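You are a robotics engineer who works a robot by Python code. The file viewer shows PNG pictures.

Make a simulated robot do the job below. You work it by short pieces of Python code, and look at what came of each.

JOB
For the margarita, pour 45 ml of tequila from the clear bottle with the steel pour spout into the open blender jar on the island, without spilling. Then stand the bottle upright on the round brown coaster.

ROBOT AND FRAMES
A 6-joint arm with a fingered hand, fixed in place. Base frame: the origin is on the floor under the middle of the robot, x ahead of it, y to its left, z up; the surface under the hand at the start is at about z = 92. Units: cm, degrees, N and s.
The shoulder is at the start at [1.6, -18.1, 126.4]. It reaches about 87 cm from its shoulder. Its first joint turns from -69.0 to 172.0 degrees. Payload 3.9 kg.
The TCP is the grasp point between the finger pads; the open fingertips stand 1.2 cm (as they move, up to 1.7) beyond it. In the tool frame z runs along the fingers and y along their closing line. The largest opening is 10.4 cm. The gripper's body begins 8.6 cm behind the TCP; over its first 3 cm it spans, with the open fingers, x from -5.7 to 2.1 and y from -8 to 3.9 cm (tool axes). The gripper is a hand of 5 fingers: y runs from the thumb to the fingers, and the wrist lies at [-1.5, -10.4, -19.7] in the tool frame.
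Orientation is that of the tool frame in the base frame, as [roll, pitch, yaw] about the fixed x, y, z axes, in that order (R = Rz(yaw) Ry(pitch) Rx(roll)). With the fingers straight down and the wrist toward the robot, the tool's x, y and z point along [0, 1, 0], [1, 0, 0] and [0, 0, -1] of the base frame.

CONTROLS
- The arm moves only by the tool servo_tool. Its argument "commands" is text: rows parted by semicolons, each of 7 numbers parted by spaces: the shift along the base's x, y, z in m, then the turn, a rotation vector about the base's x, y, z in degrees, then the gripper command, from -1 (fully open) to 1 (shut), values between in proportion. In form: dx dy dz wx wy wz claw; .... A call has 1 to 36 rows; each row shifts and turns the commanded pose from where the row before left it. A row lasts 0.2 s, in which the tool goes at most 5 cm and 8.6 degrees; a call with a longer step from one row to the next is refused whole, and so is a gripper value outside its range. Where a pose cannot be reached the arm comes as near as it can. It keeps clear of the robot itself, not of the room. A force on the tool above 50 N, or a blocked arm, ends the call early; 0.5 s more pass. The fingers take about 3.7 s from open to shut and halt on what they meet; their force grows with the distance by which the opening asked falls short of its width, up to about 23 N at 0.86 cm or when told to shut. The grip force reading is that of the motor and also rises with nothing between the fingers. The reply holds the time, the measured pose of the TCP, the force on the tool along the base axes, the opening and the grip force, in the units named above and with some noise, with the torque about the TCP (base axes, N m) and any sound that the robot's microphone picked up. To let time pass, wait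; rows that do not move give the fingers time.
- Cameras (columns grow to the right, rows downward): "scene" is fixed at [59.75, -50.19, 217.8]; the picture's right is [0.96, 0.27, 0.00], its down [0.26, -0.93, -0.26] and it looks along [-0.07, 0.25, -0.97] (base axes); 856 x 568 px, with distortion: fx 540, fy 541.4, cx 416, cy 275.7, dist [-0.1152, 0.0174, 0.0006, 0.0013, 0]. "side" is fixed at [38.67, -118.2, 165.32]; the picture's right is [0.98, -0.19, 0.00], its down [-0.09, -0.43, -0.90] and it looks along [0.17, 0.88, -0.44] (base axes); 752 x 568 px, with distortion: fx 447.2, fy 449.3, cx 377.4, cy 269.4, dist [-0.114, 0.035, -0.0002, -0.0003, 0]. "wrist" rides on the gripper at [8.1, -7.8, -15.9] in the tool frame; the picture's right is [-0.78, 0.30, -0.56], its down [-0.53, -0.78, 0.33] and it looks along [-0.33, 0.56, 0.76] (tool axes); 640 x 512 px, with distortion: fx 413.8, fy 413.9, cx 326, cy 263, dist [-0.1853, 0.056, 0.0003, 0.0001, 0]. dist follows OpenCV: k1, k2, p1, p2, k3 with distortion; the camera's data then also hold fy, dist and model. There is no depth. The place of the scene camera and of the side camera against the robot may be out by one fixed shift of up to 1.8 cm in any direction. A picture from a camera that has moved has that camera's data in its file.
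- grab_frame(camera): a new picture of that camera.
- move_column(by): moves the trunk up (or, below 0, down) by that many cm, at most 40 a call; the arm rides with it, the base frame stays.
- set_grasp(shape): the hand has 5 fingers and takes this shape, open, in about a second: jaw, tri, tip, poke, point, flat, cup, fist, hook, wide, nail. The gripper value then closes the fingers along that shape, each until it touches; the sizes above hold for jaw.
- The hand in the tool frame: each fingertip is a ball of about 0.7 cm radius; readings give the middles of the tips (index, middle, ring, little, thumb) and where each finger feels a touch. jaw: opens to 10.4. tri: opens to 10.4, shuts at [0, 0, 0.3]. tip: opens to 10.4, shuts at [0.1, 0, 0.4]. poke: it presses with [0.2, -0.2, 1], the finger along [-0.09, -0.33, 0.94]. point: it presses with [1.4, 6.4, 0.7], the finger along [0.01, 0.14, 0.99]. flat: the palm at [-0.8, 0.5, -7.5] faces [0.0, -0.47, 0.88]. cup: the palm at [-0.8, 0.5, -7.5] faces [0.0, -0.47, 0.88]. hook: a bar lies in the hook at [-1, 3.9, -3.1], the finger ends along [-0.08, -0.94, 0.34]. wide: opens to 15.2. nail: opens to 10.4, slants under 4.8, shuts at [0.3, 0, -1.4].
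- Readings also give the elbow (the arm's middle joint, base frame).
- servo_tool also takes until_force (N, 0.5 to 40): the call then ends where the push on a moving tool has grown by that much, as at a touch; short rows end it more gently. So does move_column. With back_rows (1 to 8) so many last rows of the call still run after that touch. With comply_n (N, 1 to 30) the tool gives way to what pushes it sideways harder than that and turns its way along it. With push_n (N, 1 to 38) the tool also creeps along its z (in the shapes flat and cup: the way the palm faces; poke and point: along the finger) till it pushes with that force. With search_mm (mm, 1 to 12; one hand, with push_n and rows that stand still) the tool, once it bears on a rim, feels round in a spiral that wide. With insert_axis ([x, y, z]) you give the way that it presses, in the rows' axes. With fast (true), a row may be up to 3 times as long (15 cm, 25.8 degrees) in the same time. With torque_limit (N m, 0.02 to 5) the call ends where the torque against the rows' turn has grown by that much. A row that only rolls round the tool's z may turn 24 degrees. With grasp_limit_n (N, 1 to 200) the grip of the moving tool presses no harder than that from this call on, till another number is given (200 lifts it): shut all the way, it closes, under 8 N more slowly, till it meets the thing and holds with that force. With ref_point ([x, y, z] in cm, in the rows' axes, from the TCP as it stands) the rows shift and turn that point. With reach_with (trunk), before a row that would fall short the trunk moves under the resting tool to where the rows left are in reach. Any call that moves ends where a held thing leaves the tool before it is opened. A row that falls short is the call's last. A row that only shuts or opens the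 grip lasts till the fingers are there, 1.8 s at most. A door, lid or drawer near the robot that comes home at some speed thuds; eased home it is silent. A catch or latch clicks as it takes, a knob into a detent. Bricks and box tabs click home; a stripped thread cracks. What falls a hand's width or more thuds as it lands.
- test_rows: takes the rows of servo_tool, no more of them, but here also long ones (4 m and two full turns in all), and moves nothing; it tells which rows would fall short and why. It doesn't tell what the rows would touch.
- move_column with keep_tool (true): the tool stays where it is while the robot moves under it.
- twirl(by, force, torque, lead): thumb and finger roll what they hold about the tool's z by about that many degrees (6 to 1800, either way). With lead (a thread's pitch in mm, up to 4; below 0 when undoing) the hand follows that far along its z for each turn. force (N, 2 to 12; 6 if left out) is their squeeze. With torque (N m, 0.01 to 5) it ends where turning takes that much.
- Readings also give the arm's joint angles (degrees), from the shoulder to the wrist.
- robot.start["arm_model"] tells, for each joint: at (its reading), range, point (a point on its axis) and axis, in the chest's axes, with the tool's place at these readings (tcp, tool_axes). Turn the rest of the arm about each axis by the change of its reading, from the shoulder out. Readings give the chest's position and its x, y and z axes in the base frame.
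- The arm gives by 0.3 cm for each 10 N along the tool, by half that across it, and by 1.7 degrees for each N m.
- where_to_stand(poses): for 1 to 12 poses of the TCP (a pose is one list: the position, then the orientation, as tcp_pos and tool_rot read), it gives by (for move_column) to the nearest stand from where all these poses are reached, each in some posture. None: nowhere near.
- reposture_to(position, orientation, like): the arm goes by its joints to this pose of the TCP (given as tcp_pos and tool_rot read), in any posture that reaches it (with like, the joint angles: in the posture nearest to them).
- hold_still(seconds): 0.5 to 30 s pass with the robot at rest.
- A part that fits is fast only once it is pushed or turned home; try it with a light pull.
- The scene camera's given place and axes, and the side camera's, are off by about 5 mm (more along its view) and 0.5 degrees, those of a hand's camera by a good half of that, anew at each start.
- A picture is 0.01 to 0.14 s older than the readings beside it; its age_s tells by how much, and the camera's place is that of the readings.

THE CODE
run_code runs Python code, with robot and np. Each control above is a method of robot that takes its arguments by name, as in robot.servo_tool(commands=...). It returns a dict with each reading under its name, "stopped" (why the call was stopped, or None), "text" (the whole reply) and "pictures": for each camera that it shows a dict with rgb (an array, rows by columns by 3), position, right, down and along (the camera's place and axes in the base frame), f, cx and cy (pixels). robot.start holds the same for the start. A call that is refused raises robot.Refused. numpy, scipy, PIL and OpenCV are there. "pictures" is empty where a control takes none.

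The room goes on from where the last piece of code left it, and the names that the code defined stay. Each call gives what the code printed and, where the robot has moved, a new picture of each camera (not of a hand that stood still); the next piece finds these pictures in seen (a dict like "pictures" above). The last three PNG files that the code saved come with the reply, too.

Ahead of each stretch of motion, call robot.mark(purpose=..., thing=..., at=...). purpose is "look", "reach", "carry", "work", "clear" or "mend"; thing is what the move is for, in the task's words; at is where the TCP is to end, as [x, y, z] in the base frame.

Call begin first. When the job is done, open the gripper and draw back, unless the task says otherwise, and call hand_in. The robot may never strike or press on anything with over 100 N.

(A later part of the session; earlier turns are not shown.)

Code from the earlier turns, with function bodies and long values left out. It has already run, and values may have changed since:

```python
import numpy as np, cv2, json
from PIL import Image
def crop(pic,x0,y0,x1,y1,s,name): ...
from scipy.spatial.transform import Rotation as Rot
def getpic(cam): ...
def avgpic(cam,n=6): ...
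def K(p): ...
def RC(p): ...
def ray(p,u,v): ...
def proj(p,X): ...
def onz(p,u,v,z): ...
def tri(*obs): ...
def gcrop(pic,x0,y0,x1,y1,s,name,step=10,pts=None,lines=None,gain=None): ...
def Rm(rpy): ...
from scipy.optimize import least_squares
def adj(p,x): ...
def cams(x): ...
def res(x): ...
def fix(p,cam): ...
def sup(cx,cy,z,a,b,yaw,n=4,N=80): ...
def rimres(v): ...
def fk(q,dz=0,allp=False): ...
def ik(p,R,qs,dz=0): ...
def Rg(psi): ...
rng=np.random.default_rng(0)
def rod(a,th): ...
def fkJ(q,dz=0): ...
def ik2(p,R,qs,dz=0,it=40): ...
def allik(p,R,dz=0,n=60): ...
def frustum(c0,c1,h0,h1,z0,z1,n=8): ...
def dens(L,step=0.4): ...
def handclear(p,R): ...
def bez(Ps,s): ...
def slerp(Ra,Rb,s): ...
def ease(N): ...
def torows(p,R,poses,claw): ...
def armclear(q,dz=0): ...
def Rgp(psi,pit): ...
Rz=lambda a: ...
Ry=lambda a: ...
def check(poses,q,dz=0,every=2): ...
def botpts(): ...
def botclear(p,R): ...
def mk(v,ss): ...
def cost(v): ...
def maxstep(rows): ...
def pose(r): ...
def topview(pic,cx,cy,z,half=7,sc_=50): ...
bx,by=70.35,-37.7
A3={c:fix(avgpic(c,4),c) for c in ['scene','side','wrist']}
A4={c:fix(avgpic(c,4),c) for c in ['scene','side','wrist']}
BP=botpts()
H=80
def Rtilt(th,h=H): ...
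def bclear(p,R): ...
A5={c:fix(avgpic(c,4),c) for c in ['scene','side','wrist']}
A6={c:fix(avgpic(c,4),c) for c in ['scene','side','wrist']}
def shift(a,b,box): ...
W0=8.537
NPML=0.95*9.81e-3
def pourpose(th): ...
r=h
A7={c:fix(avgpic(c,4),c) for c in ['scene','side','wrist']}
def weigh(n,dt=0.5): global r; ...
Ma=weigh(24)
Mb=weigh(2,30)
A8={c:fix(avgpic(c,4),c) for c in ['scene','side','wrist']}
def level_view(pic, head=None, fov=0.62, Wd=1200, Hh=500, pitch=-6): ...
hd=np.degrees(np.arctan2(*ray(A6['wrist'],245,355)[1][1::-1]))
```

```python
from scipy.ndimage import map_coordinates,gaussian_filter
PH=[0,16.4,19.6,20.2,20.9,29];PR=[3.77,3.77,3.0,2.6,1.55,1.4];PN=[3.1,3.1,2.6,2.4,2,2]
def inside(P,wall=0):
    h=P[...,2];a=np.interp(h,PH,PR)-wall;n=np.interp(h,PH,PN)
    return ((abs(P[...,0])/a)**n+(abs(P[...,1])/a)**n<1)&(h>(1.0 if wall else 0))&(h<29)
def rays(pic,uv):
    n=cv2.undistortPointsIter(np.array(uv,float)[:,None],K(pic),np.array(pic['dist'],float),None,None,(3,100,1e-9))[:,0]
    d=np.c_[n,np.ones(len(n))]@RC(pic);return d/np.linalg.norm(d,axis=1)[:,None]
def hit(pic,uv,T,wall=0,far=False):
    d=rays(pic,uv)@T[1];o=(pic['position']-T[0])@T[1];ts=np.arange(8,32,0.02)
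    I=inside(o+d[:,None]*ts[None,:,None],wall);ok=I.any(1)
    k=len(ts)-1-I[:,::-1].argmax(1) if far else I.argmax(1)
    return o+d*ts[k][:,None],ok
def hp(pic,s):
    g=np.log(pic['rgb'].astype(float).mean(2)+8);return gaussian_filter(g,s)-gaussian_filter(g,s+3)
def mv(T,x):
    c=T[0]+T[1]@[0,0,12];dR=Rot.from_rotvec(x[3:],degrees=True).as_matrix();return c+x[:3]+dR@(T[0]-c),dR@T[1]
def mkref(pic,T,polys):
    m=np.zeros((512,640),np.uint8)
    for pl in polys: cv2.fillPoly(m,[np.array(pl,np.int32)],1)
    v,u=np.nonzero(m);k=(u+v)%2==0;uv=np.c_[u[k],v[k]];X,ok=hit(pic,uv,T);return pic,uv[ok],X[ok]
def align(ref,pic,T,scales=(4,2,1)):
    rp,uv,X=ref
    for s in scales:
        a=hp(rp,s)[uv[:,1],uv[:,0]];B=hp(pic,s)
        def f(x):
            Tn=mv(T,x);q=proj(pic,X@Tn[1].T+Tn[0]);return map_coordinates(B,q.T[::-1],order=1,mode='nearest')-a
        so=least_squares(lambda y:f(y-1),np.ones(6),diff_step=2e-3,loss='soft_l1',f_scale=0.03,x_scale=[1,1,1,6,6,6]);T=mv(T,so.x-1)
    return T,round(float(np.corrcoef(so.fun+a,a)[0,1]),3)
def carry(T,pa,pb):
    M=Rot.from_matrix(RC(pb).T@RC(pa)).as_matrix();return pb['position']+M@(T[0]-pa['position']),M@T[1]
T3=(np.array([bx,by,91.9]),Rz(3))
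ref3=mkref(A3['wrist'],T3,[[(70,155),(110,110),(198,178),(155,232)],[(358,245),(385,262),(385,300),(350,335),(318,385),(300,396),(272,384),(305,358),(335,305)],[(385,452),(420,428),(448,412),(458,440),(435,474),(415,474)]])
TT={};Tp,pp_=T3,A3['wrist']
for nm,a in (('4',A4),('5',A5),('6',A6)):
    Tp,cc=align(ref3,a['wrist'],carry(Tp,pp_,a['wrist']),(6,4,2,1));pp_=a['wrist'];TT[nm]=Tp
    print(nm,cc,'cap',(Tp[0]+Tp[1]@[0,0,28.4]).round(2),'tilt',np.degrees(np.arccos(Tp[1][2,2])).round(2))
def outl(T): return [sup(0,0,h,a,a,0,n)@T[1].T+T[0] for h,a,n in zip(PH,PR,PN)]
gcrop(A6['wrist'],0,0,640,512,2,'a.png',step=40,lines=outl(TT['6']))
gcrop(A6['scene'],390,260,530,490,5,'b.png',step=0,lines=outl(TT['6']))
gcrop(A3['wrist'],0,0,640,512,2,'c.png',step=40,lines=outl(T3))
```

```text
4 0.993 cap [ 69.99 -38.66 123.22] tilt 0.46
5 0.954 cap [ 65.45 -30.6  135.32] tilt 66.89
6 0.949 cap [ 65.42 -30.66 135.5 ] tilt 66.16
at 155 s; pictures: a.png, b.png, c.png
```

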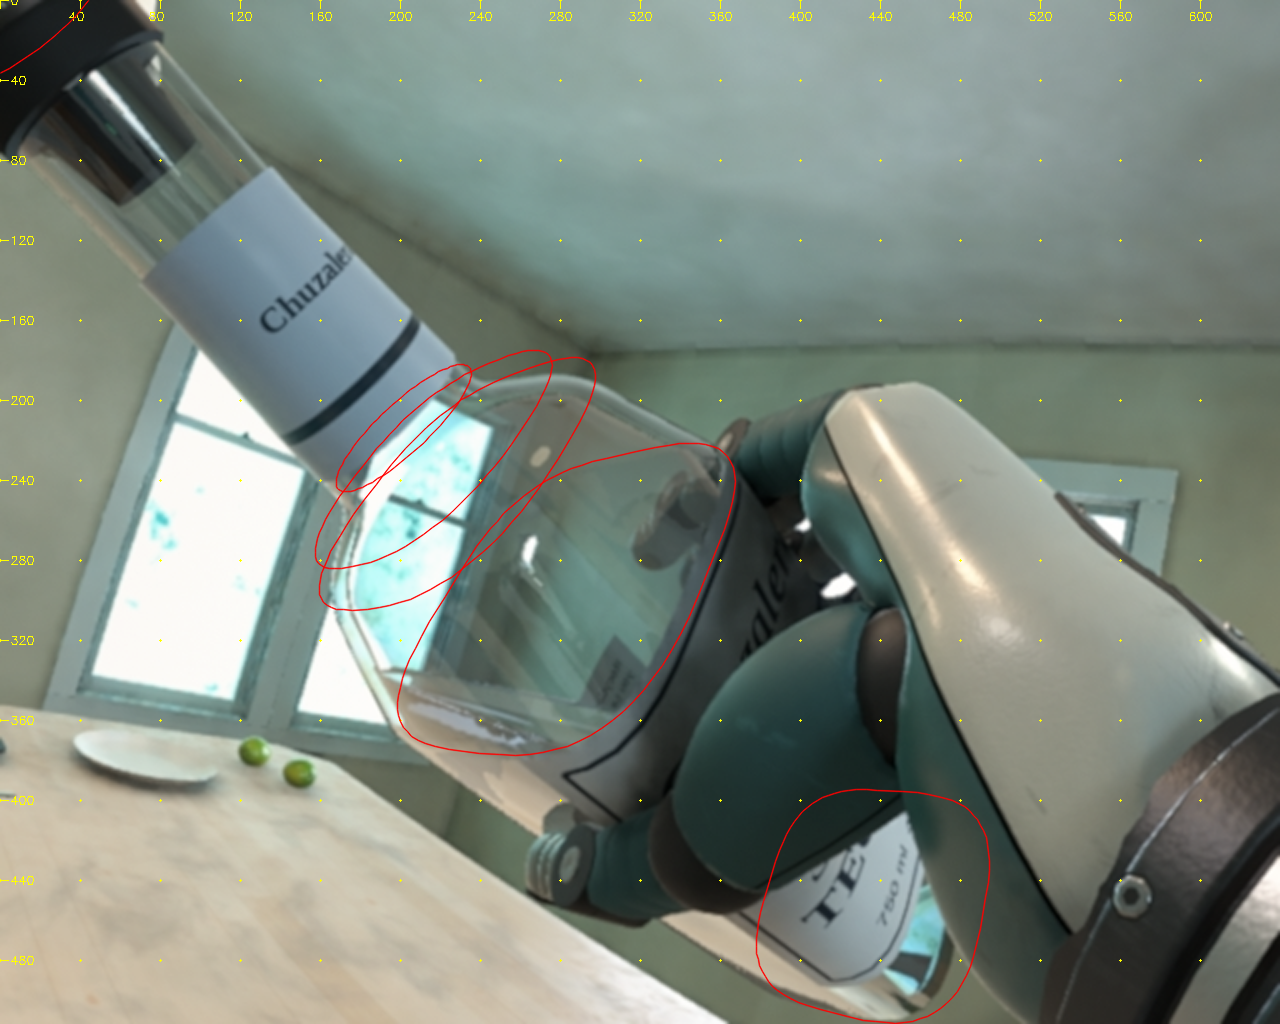

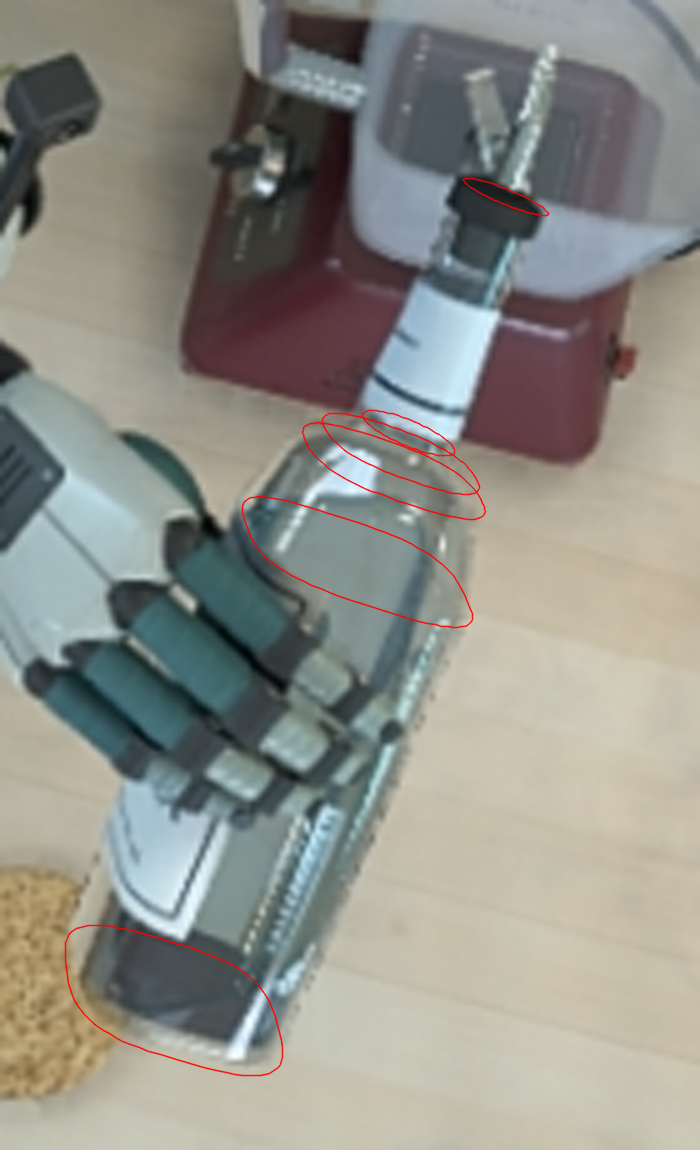

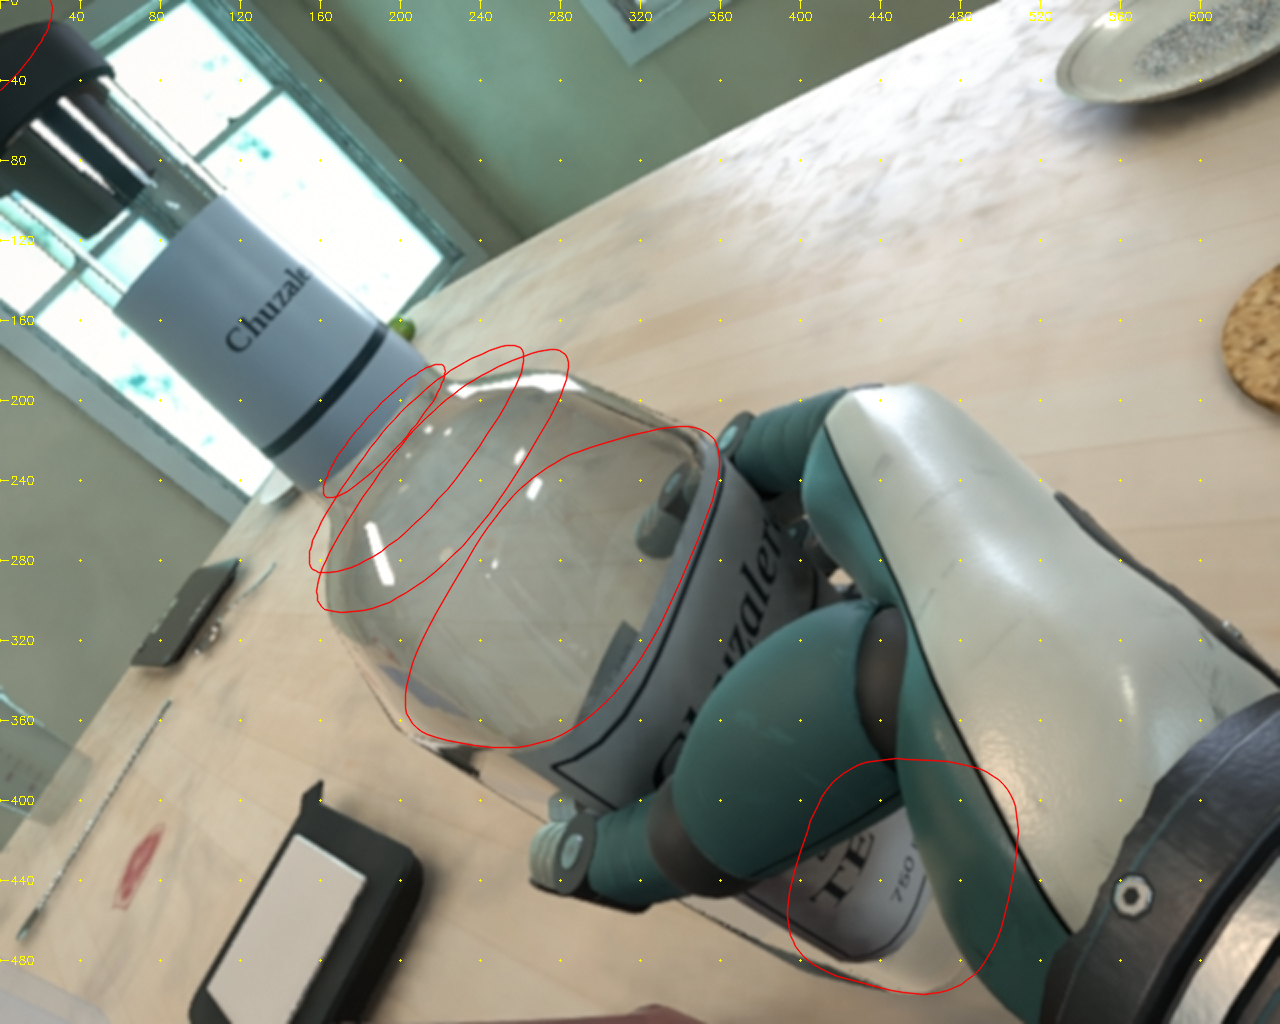

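```python
PH=[0,16.2,19.3,19.9,20.7,29];PR=[3.77,3.77,2.85,2.4,1.55,1.4]
ref6=mkref(A6['wrist'],TT['6'],[[(85,138),(130,98),(212,172),(163,226)],[(366,250),(388,268),(385,300),(352,335),(325,392),(303,404),(276,388),(314,358),(345,305)],[(378,458),(420,432),(448,412),(457,445),(438,482),(415,492)]])
def track(nm,a,prevnm,preva):
    TT[nm],cc=align(ref6,a['wrist'],carry(TT[prevnm],preva['wrist'],a['wrist']),(6,4,2,1));T=TT[nm]
    rel=Rot.from_matrix(carry(T3,A3['wrist'],a['wrist'])[1].T@T[1]).as_rotvec(degrees=True)
    T0=carry(T3,A3['wrist'],a['wrist'])
    print(nm,cc,'cap',(T[0]+T[1]@[0,0,28.4]).round(2),'tilt',np.degrees(np.arccos(T[1][2,2])).round(2),'slip rot',rel.round(1),'slip',(T0[1].T@(T[0]+T[1]@[0,0,12]-T0[0]-T0[1]@[0,0,12])).round(2))
track('5',A5,'6',A6);track('7',A7,'6',A6);track('8',A8,'7',A7)
g=np.mgrid[-3.6:3.6:0.1,-3.6:3.6:0.1,1:27:0.1].reshape(3,-1).T+rng.uniform(0,0.1,(72*72*260,3));VOX=g[inside(g,0.3)];print('capacity',len(VOX)*1e-3)
def vol(T,z): return ((VOX@T[1][2]+T[0][2])<z).sum()*1e-3
def wallmap(a,T,zs):
    # far inner wall, unrolled: columns = angle round the bottle, rows = world z
    ph=np.radians(np.linspace(50,-5,220));hs=np.arange(8,20,0.05)
    aa=np.interp(hs,PH,PR)-.3;nn=np.interp(hs,PH,PN);out=[]
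    for f in ph:
        rr=aa/(abs(np.cos(f))**nn+abs(np.sin(f))**nn)**(1/nn);Pw=np.c_[rr*np.cos(f),rr*np.sin(f),hs]@T[1].T+T[0]
        out.append(np.c_[np.interp(zs,Pw[:,2],Pw[:,0]),np.interp(zs,Pw[:,2],Pw[:,1]),zs])
    out=np.array(out).transpose(1,0,2);uv=proj(a['wrist'],out.reshape(-1,3)).reshape(*out.shape[:2],2).astype(np.float32)
    return cv2.remap(a['wrist']['rgb'],uv[...,0],uv[...,1],cv2.INTER_CUBIC)
def volview(items,v0=300,v1=520,name='a.png'):
    Vs=np.arange(v1,v0,-0.25);ims=[]
    for nm,a in items:
        T=TT[nm];zz=np.sort(VOX@T[1][2]+T[0][2]);zs=zz[(Vs*1000).astype(int)]
        im=wallmap(a,T,zs).astype(float);im=np.clip((im-110)*3+128,0,255).astype(np.uint8).copy()
        for v in range(v0,v1,10):
            y=int((v1-v)*4);cv2.line(im,(212,y),(219,y),(255,255,0),1);cv2.line(im,(110,y),(112,y),(255,255,0),1)
            if v%20==0: cv2.putText(im,str(v),(0,y+4),0,0.4,(255,0,0),1)
        ims.append(im)
    Image.fromarray(np.hstack(ims)).save(name)
volview([('5',A5),('6',A6),('7',A7),('8',A8)])
```

```text
5 0.996 cap [ 65.46 -30.6  135.32] tilt 66.88 slip rot [ 2.4 -3.2  3. ] slip [ 0.06  0.42 -0.1 ]
7 0.992 cap [ 65.09 -30.8  135.77] tilt 64.78 slip rot [ 3.8 -4.5  3.7] slip [ 0.15  0.44 -0.13]
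8 0.986 cap [ 65.09 -30.93 135.9 ] tilt 64.15 slip rot [ 4.4 -4.6  3.9] slip [ 0.17  0.46 -0.19]
capacity 796.842
at 155 s; pictures: a.png
```

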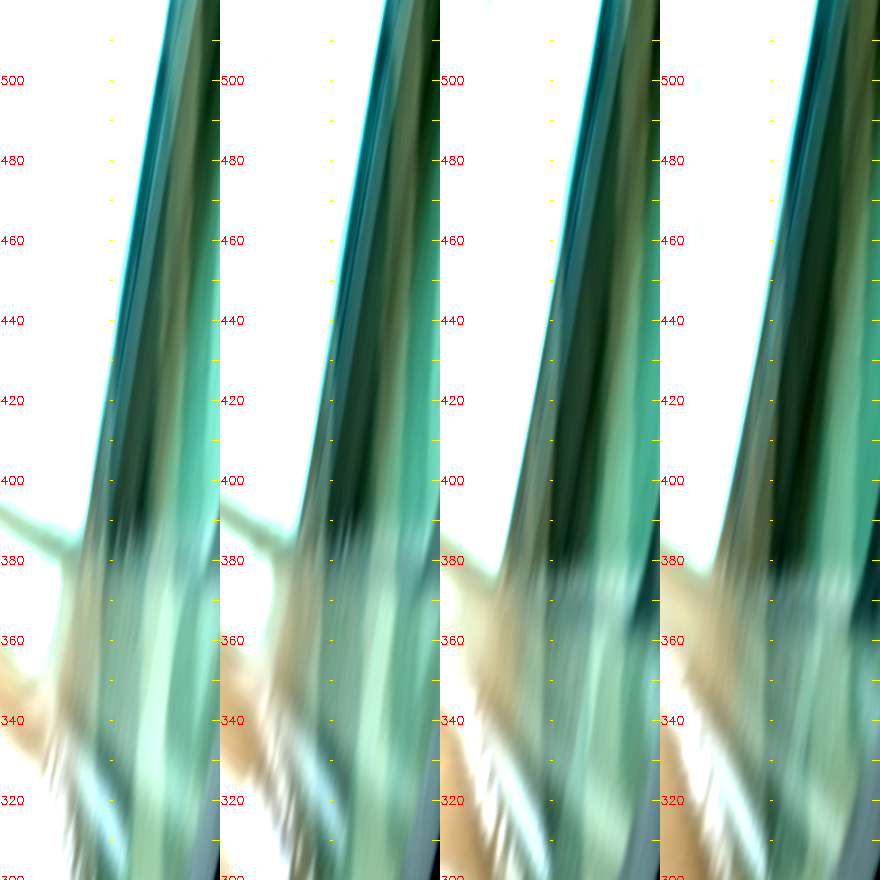

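```python
def wallmap(a,T,zs,f0=25,f1=-20,n=280,cam='wrist'):
    ph=np.radians(np.linspace(f0,f1,n));hs=np.arange(1,20,0.05)
    aa=np.interp(hs,PH,PR)-.3;nn=np.interp(hs,PH,PN);out=[]
    for f in ph:
        rr=aa/(abs(np.cos(f))**nn+abs(np.sin(f))**nn)**(1/nn);Pw=np.c_[rr*np.cos(f),rr*np.sin(f),hs]@T[1].T+T[0]
        out.append(np.c_[np.interp(zs,Pw[:,2],Pw[:,0]),np.interp(zs,Pw[:,2],Pw[:,1]),zs])
    out=np.array(out).transpose(1,0,2);uv=proj(a[cam],out.reshape(-1,3)).reshape(*out.shape[:2],2).astype(np.float32)
    return cv2.remap(a[cam]['rgb'],uv[...,0],uv[...,1],cv2.INTER_CUBIC)
def volview(items,v0=300,v1=450,name='a.png',gain=3,mid=110,**kw):
    Vs=np.arange(v1,v0,-0.25);ims=[]
    for nm,a in items:
        T=TT[nm];zz=np.sort(VOX@T[1][2]+T[0][2]);zs=zz[(Vs*1000).astype(int)]
        im=wallmap(a,T,zs,**kw).astype(float);im=np.clip((im-mid)*gain+128,0,255).astype(np.uint8).copy()
        for v in range(v0,v1,10):
            y=int((v1-v)*4)
            for x in (70,140,210,276): cv2.line(im,(x,y),(x+3,y),(255,255,0),1)
            if v%20==0: cv2.putText(im,str(v),(0,y+4),0,0.4,(255,0,0),1)
        ims.append(im)
    Image.fromarray(np.hstack(ims)).save(name)
it=[('5',A5),('6',A6),('7',A7),('8',A8)]
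volview(it)
volview(it,name='b.png',f0=60,f1=140,gain=1.5,mid=150)
volview(it,name='c.png',f0=130,f1=0,gain=2.5,mid=130,cam='scene')
```

```text
at 155 s; pictures: a.png, b.png, c.png
```

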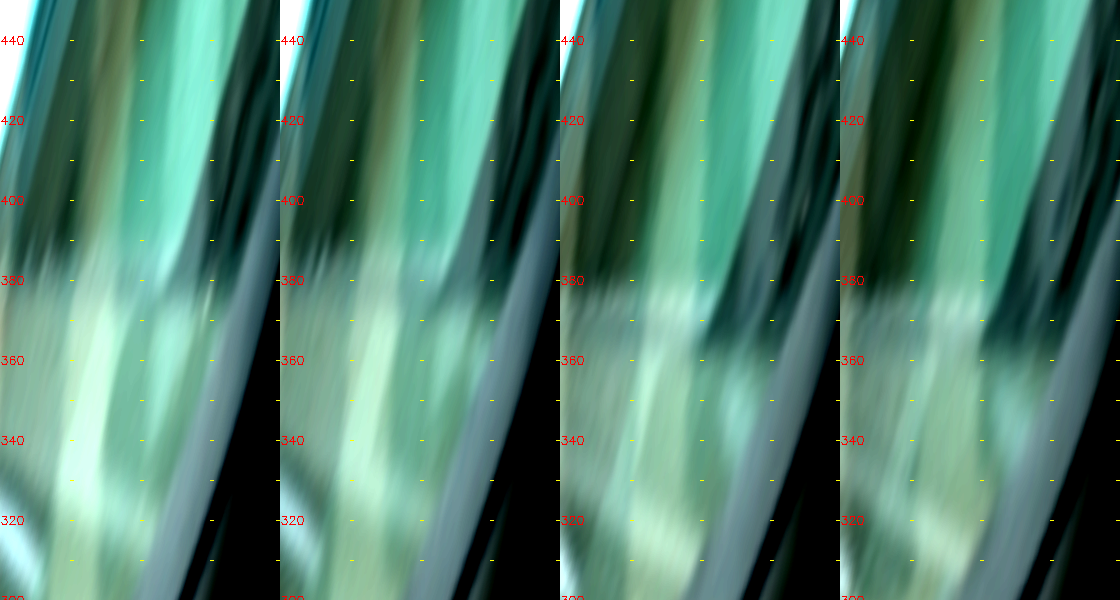

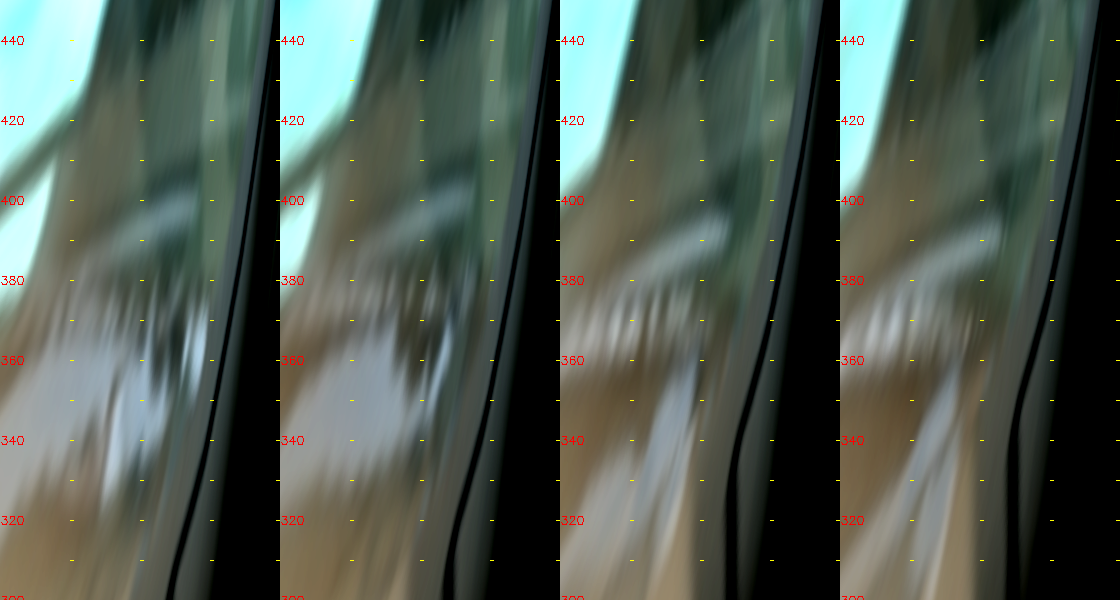

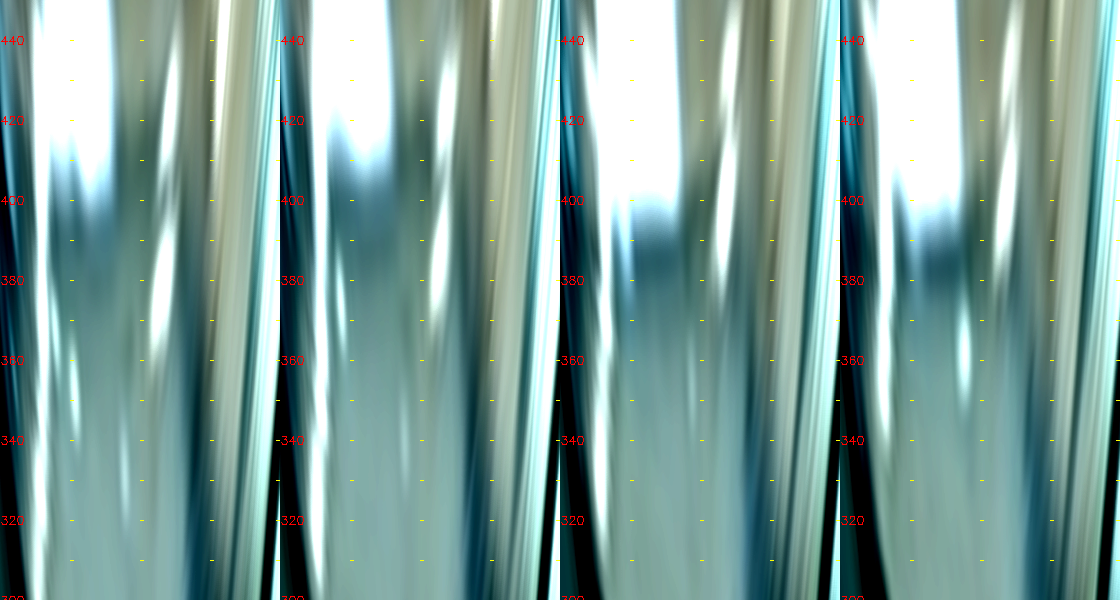

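```python
tipB=T3[1].T@(np.array([70.05,-36.68,125.9])-T3[0])
def pourrows(T,r,nstill,tilt):
    p,R=pose(r);tip0=T[0]+T[1]@tipB;tT=R.T@(tip0-p);D=tilt-np.degrees(np.arccos(T[1][2,2]))
    def ps(d):
        s=np.clip(d/22,0,1);s=s*s*(3-2*s)
        tip=tip0*(1-s)+np.array([66.7,-24.4,0])*s;tip[2]=np.interp(d,[0,D],[tip0[2],133.7])
        Rr=Rz(H)@Ry(d)@Rz(-H)@R;return tip-Rr@tT,Rr
    down=[ps(D*s) for s in ease(8)];rest=D-23.5
    up=[ps(d) for d in (D-7.5,D-15.8,rest,rest*.45,rest*.12,0)]
    return torows(p,R,down+[down[-1]]*nstill+up,1),down[-1],tip0
rows,pd_,tip0=pourrows(TT['8'],r,13,97.5);print(tip0,maxstep(rows))
t=robot.test_rows(commands=rows)['text'];assert t.startswith('every')
robot.mark(purpose='work',thing='pour 45 ml of tequila into the open blender jar',at=[float(x) for x in pd_[0].round(1)])
r=robot.servo_tool(commands=rows);print(r['text'])
Mc=weigh(1,20)
A9={c:fix(avgpic(c,4),c) for c in ['scene','side','wrist']}
Md=weigh(1,30)
A10={c:fix(avgpic(c,4),c) for c in ['scene','side','wrist']}
track('9',A9,'8',A8);track('10',A10,'9',A9)
it=[('6',A6),('8',A8),('9',A9),('10',A10)]
volview(it,280,430)
volview(it,280,430,name='b.png',f0=60,f1=140,gain=1.5,mid=150)
volview(it,280,430,name='c.png',f0=130,f1=0,gain=2.5,mid=130,cam='scene')
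```

```text
[ 65.21067235 -25.45703482 137.50290392] (np.float64(2.1645308960603913), np.float64(8.300045602284364))
time: 161.3
tcp_pos: [64.21, -45.2, 129.17]
tool_rot: [112.9, -15.1, 65.0]
ft_force: [-0.4, 0.3, -8.4]
moment: [0.21, -0.11, 0.0]
opening: 7.26
grip_force: 23.2
shape: jaw
fingertips: [[0.6, 3.75, 0.51], [-1.07, 3.85, 0.4], [-2.83, 3.81, 0.07], [-4.16, 3.68, -1.18], [-0.01, -4.68, 0.34]]
touch: [[0.56, 3.39, 0.36], [-1.12, 3.45, 0.44], [-2.72, 3.28, 0.06], -, [0.04, -4.31, -0.17]]
joint angles: [40.0, 25.0, 0.0, 95.1, -25.6, -40.1, 51.9]
elbow: [22.89, -32.12, 104.71]
joints allow a turn about the tool's z of: [150.0, -190.0]
trunk travel left (down, up): [-36.7, 9.0]
chest position: [-2.01, -0.56, 126.3]
chest axes: [[0.9997, 0.0001, -0.0253], [0.0, 1.0, 0.0039], [0.0253, -0.0039, 0.9997]]
numpy/_core/_methods.py:222: RuntimeWarning: Degrees of freedom <= 0 for slice
  ret = _var(a, axis=axis, dtype=dtype, out=out, ddof=ddof,
numpy/_core/_methods.py:211: RuntimeWarning: invalid value encountered in divide
  ret = um.true_divide(
t 181.4 mean [ 0.   -0.04 -8.17] sd [nan nan nan] inst [ 0.  -0.2 -8.7] [0. 0. 0.] mom [ 0.26 -0.1  -0.01] ml 39.4
t 211.4 mean [ 0.07  0.03 -8.16] sd [nan nan nan] inst [-0.3 -0.5 -8.3] [0. 0. 0.] mom [ 0.26 -0.06  0.  ] ml 40.5
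9 0.984 cap [ 65.18 -31.   135.94] tilt 64.13 slip rot [ 4.4 -4.6  4. ] slip [ 0.18  0.46 -0.21]
10 0.987 cap [ 65.17 -30.94 135.8 ] tilt 64.61 slip rot [ 4.  -4.5  4.3] slip [ 0.15  0.48 -0.21]
at 211 s; pictures: scene, wrist, side, a.png, b.png, c.png
```

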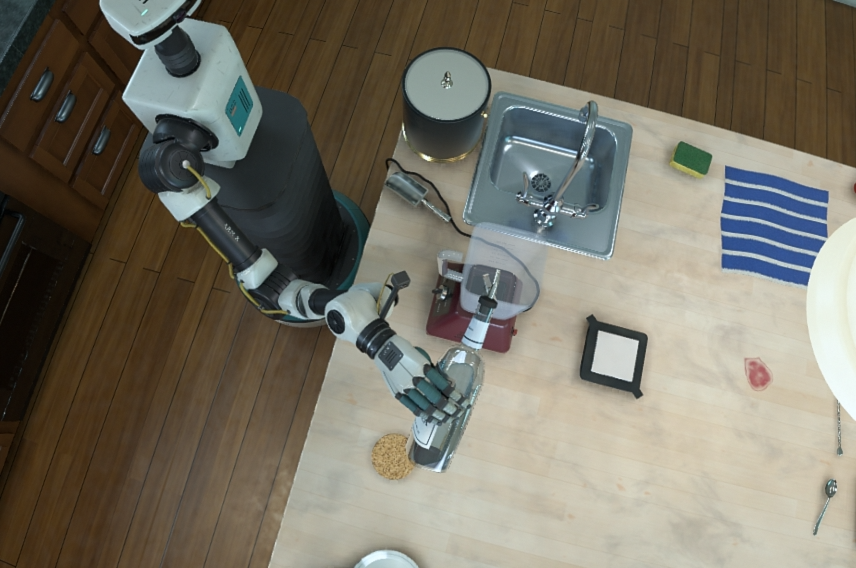

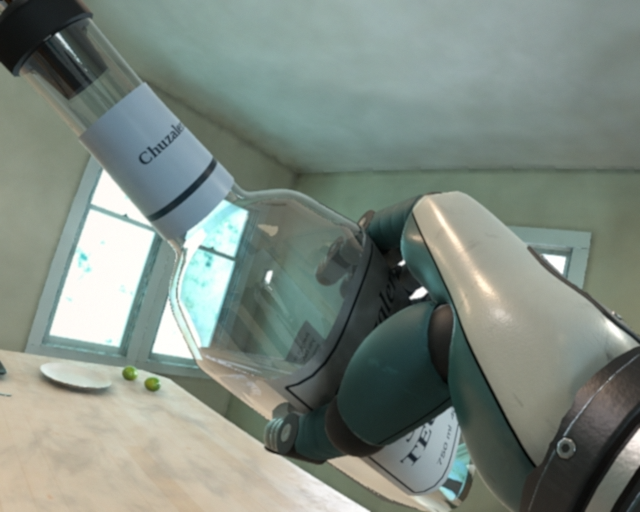

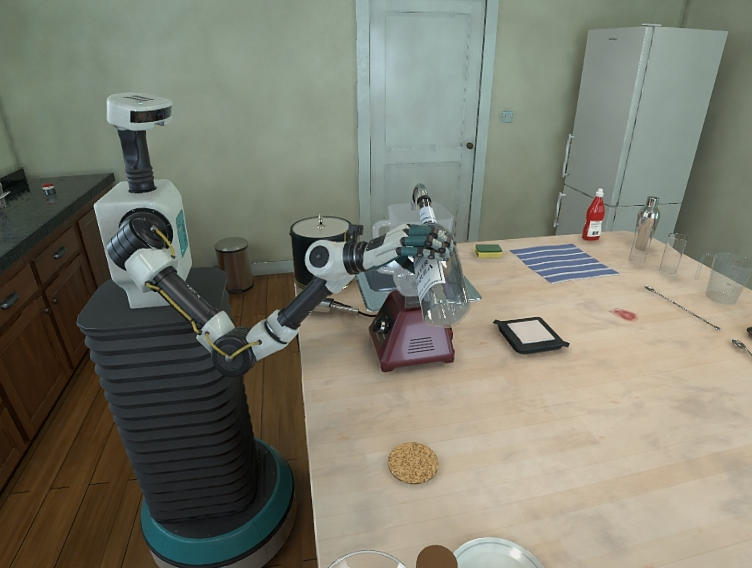

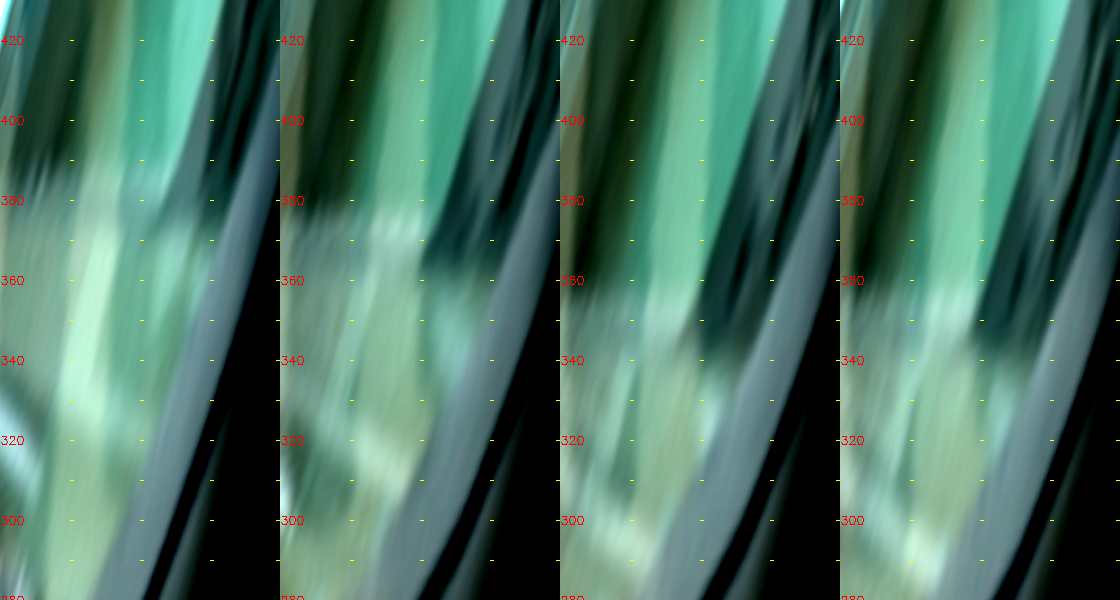

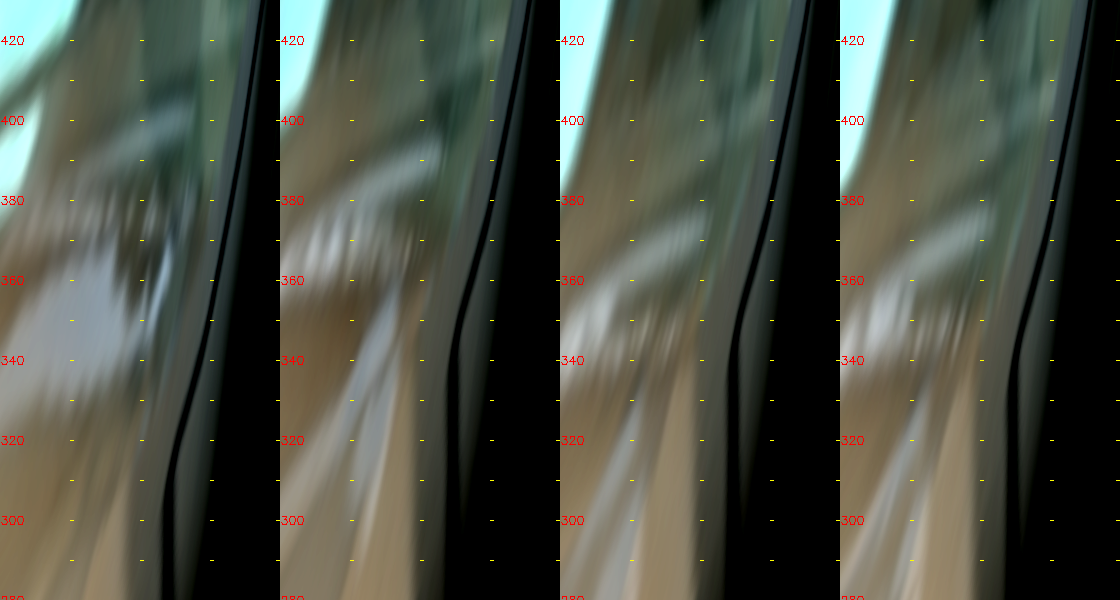

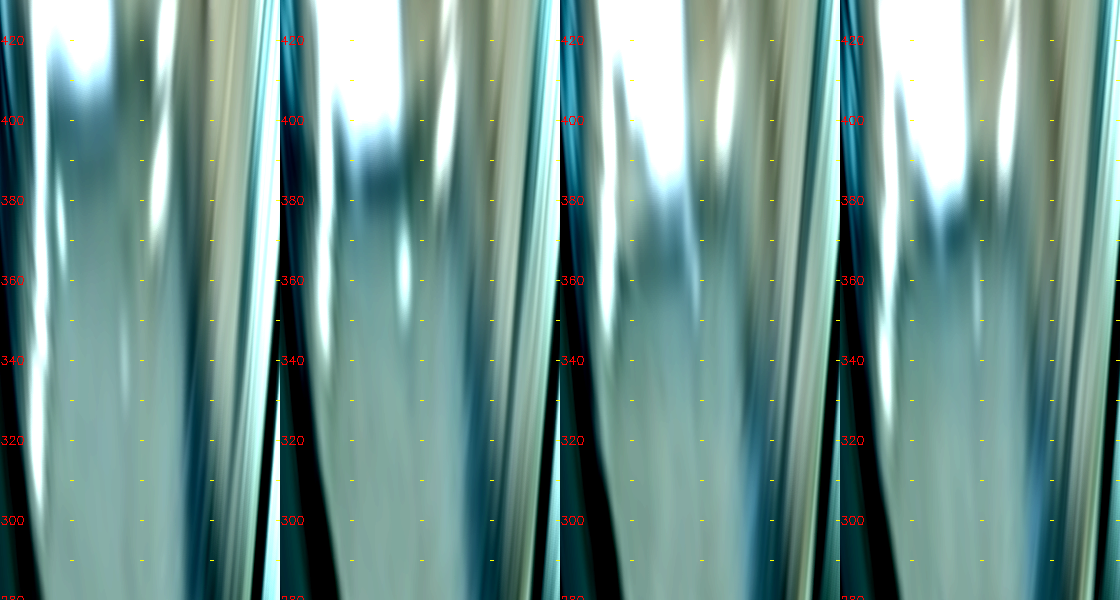

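```python
import warnings;warnings.filterwarnings('ignore')
rows,pd_,tip0=pourrows(TT['10'],r,5,97.8);print(tip0,maxstep(rows))
t=robot.test_rows(commands=rows)['text'];assert t.startswith('every')
robot.mark(purpose='work',thing='pour 45 ml of tequila into the open blender jar',at=[float(x) for x in pd_[0].round(1)])
r=robot.servo_tool(commands=rows);print(r['text'])
Me=weigh(1,25)
A11={c:fix(avgpic(c,4),c) for c in ['scene','side','wrist']}
Mf=weigh(1,25)
A12={c:fix(avgpic(c,4),c) for c in ['scene','side','wrist']}
track('11',A11,'10',A10);track('12',A12,'11',A11)
it=[('6',A6),('10',A10),('11',A11),('12',A12)]
volview(it,280,430)
volview(it,280,430,name='b.png',f0=60,f1=140,gain=1.5,mid=150)
gcrop(A12['scene'],400,200,590,400,5,'c.png',step=0)
```

```text
[ 65.2848884  -25.45725463 137.36703027] (np.float64(2.1720727427966127), np.float64(8.300045602284364))
time: 215.5
tcp_pos: [64.15, -45.41, 129.24]
tool_rot: [112.7, -15.1, 64.9]
ft_force: [0.0, 0.9, -7.8]
moment: [0.21, -0.08, 0.0]
opening: 7.2
grip_force: 23.3
shape: jaw
fingertips: [[0.62, 3.78, 0.5], [-1.22, 3.83, 0.36], [-2.67, 3.69, 0.02], [-4.16, 3.68, -1.18], [0.06, -4.82, 0.28]]
touch: [[0.57, 3.41, 0.43], [-1.07, 3.28, 0.4], [-2.64, 3.14, 0.0], -, [-0.04, -4.26, -0.16]]
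joint angles: [39.6, 25.4, 0.0, 95.4, -25.6, -40.0, 52.3]
elbow: [22.69, -32.24, 104.5]
joints allow a turn about the tool's z of: [150.0, -190.0]
trunk travel left (down, up): [-36.7, 9.0]
chest position: [-2.0, -0.55, 126.3]
chest axes: [[0.9997, 0.0001, -0.0253], [0.0, 1.0, 0.0038], [0.0253, -0.0038, 0.9997]]
t 240.5 mean [ 0.02 -0.03 -8.04] sd [nan nan nan] inst [ 0.3  0.1 -8.3] [0. 0. 0.] mom [ 0.22 -0.11 -0.02] ml 53.3
t 265.5 mean [ 0.05 -0.04 -8.06] sd [nan nan nan] inst [ 1.2  0.2 -8.3] [0. 0. 0.] mom [ 0.23 -0.09  0.05] ml 51.2
11 0.981 cap [ 64.81 -31.05 135.89] tilt 63.92 slip rot [ 4.7 -5.1  4.3] slip [ 0.18  0.5  -0.2 ]
12 0.955 cap [ 64.39 -31.08 136.02] tilt 63.29 slip rot [ 4.9 -6.8  4.7] slip [ 0.21  0.51 -0.2 ]
at 266 s; pictures: scene, wrist, side, a.png, b.png, c.png
```

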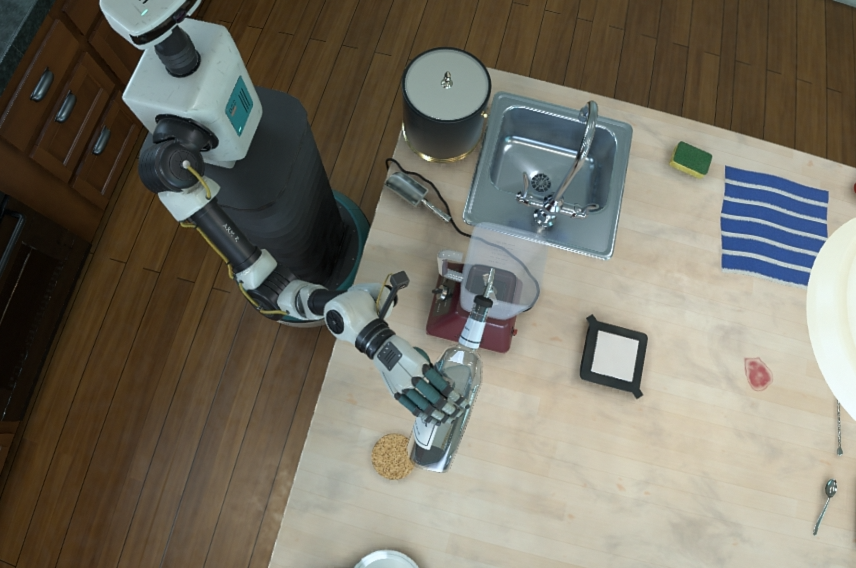

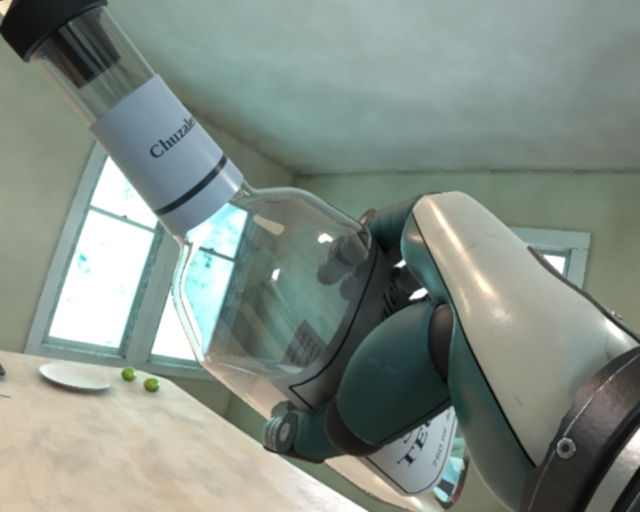

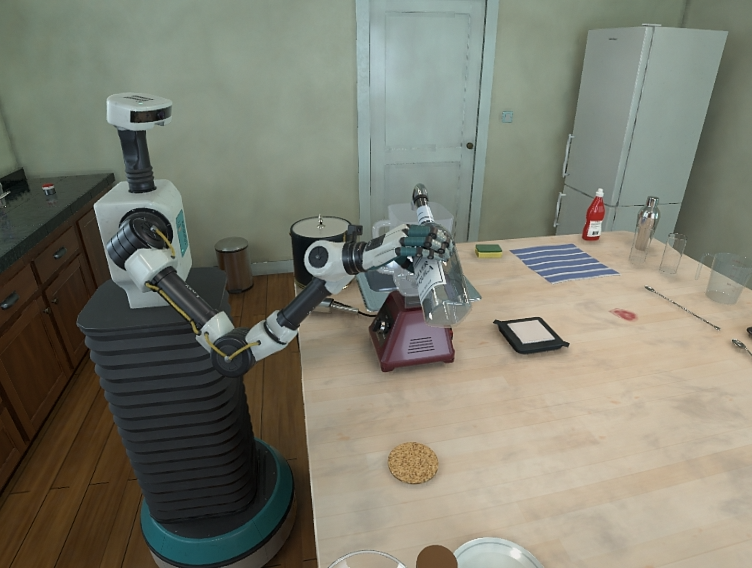

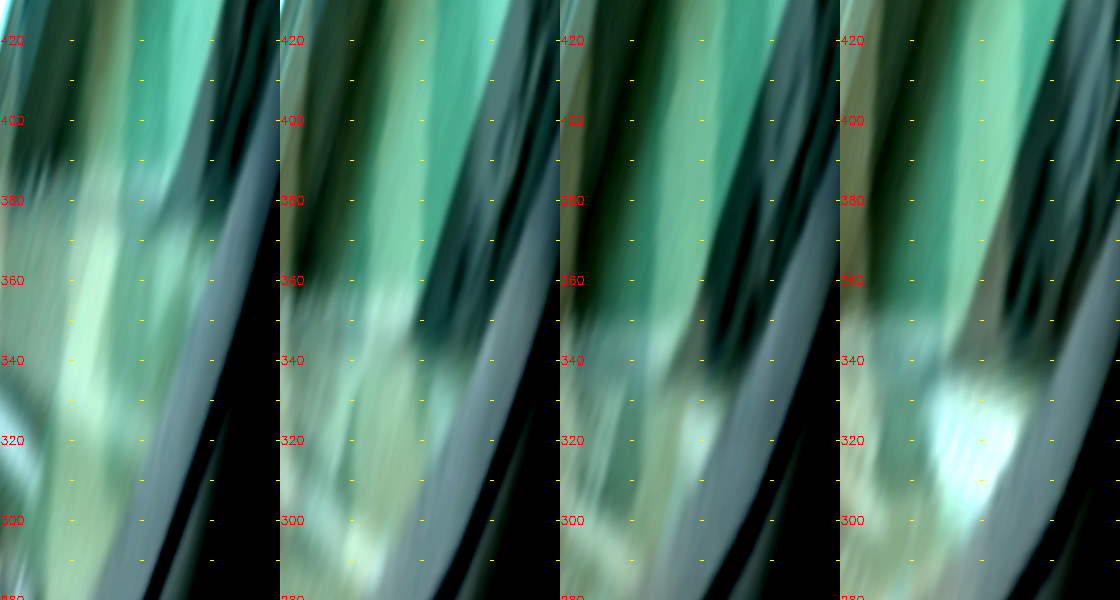

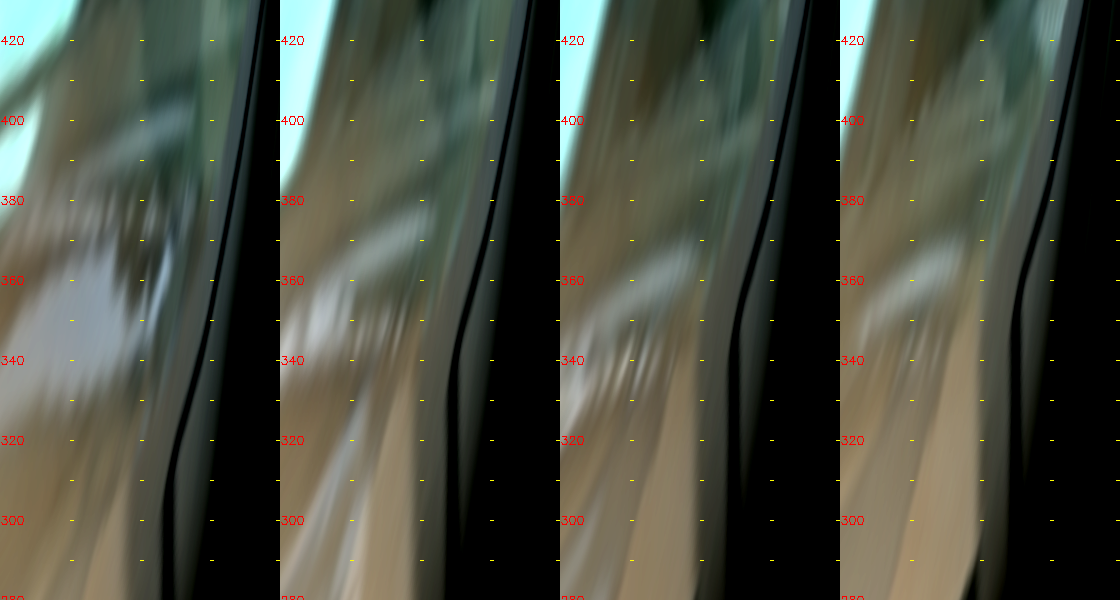

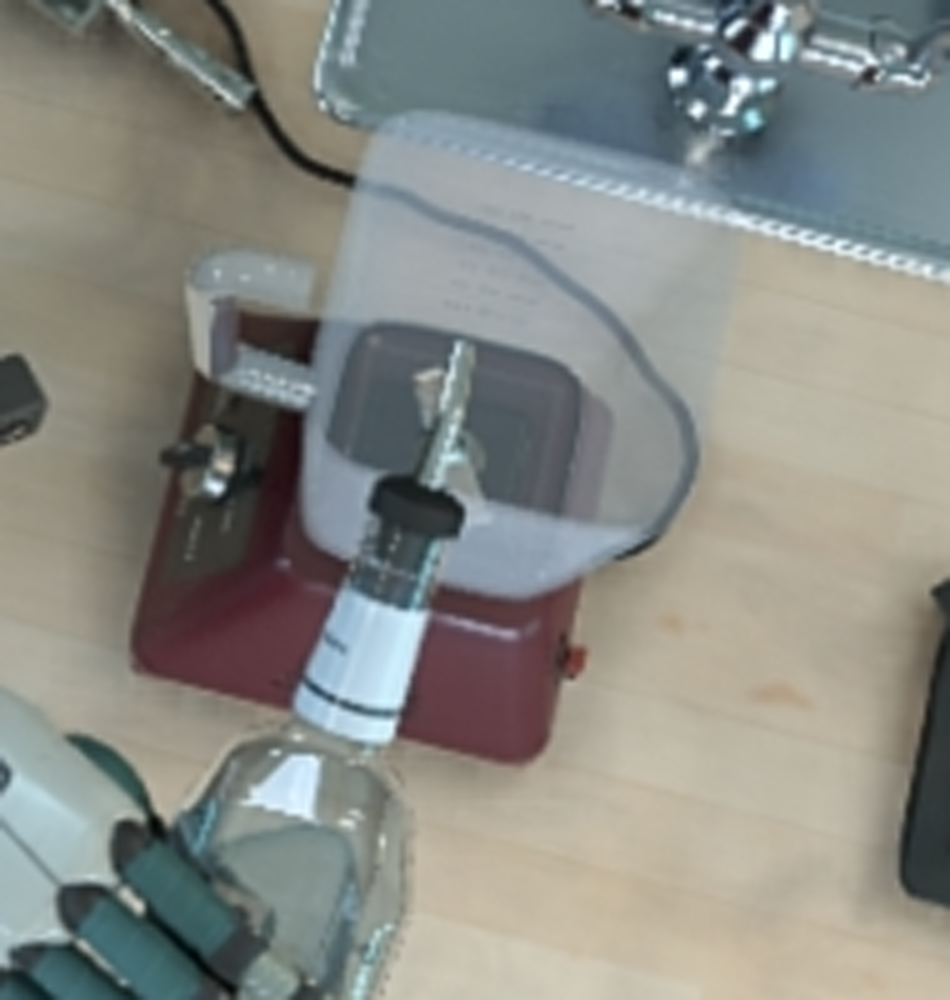

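```python
p,R=pose(r);q=np.array(r['joint angles']);T=TT['12']
baseT=R.T@(T[0]-p);RbT=R.T@T[1]
BPt=(BP@Rz(-3).T)@RbT.T+baseT
RC_=Rz(5)@RbT.T
pC=np.array([56.6,-59.55,92.4+2.2])-RC_@baseT
print(pC,Rot.from_matrix(RC_).as_euler('xyz',degrees=True))
path5=[(bez([p,p+[-2,-8,-1],pC+[0,0,11],pC],s),slerp(R,RC_,1-(1-s)**1.7)) for s in ease(24)]
_=check(path5,q);print([bclear(*x) for x in path5]);print([round(float((BPt@x[1].T+x[0])[:,2].min()),1) for x in path5])
rows5=torows(p,R,path5,1);print(maxstep(rows5),robot.test_rows(commands=rows5)['text'])
```

```text
[ 57.32522361 -60.07446259 107.14287067] [168.08673607 -67.23317409  16.77728664]
0 [ 64.1 -45.6 129.2] [ 40.  26.  94. -25. -39.  54.] 0.0 -7.3 hand 4.3 19 arm (13.4, 6.8)
2 [ 63.9 -46.5 129.1] [ 40.  27.  94. -24. -41.  57.] 0.0 -7.7 hand 5.4 19 arm (13.7, 7.4)
4 [ 63.4 -48.1 128.6] [ 40.  30.  94. -22. -44.  64.] 0.0 -8.3 hand 7.5 19 arm (14.4, 8.6)
6 [ 62.6 -50.2 127.5] [ 38.  33.  94. -18. -48.  72.] 0.0 -9.0 hand 10.2 19 arm (15.4, 10.4)
8 [ 61.6 -52.5 125.8] [ 36.  38.  94. -14. -51.  82.] 0.0 -9.5 hand 13.0 19 arm (16.7, 12.7)
10 [ 60.5 -54.7 123.4] [ 32.  43.  94.  -9. -52.  93.] 0.0 -9.3 hand 16.1 19 arm (18.1, 15.4)
12 [ 59.5 -56.7 120.4] [ 26.  47.  94.  -4. -51. 104.] 0.0 -8.4 hand 19.3 19 arm (18.8, 18.1)
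14 [ 58.5 -58.2 117.1] [ 20.  51.  93.  -2. -48. 114.] 0.0 -7.6 hand 22.1 19 arm (18.5, 20.4)
16 [ 57.9 -59.3 113.7] [ 16.  53.  91.  -1. -45. 121.] 0.0 -7.3 hand 24.3 19 arm (16.2, 22.1)
18 [ 57.5 -59.8 110.8] [ 13.  52.  89.  -2. -41. 126.] 0.0 -7.3 hand 24.9 0 arm (13.5, 23.3)
20 [ 57.4 -60.  108.6] [ 12.  51.  87.  -4. -39. 128.] 0.0 -7.2 hand 24.7 0 arm (11.3, 23.5)
22 [ 57.3 -60.1 107.3] [ 11.  50.  85.  -5. -37. 129.] 0.0 -7.1 hand 24.5 0 arm (10.1, 23.2)
23 [ 57.3 -60.1 107.1] [ 11.  50.  85.  -5. -37. 129.] 0.0 -7.1 hand 24.4 0 arm (9.9, 23.2)
[4.3, 4.9, 5.7, 6.9, 8.2, 9.8, 11.4, 13.2, 15.1, 16.9, 18.8, 20.6, 22.3, 23.8, 25.3, 25.8, 25.5, 25.2, 24.9, 24.7, 24.5, 24.4, 24.4, 24.4]
[119.4, 119.1, 118.7, 118.0, 117.2, 116.3, 115.2, 114.1, 112.8, 111.5, 110.1, 108.6, 107.1, 105.5, 104.0, 102.4, 100.9, 99.5, 98.1, 97.0, 96.0, 95.2, 94.8, 94.6]
(np.float64(1.9067760749495468), np.float64(4.8678757173946)) every row is in reach
fingertips at the last pose, as now bent (base frame): [[58.3, -63.6, 107.8], [57.7, -63.8, 106.3], [56.8, -64.0, 104.9], [55.1, -64.2, 104.0], [57.2, -55.3, 106.6]]
at 266 s; pictures: scene, wrist, side
```

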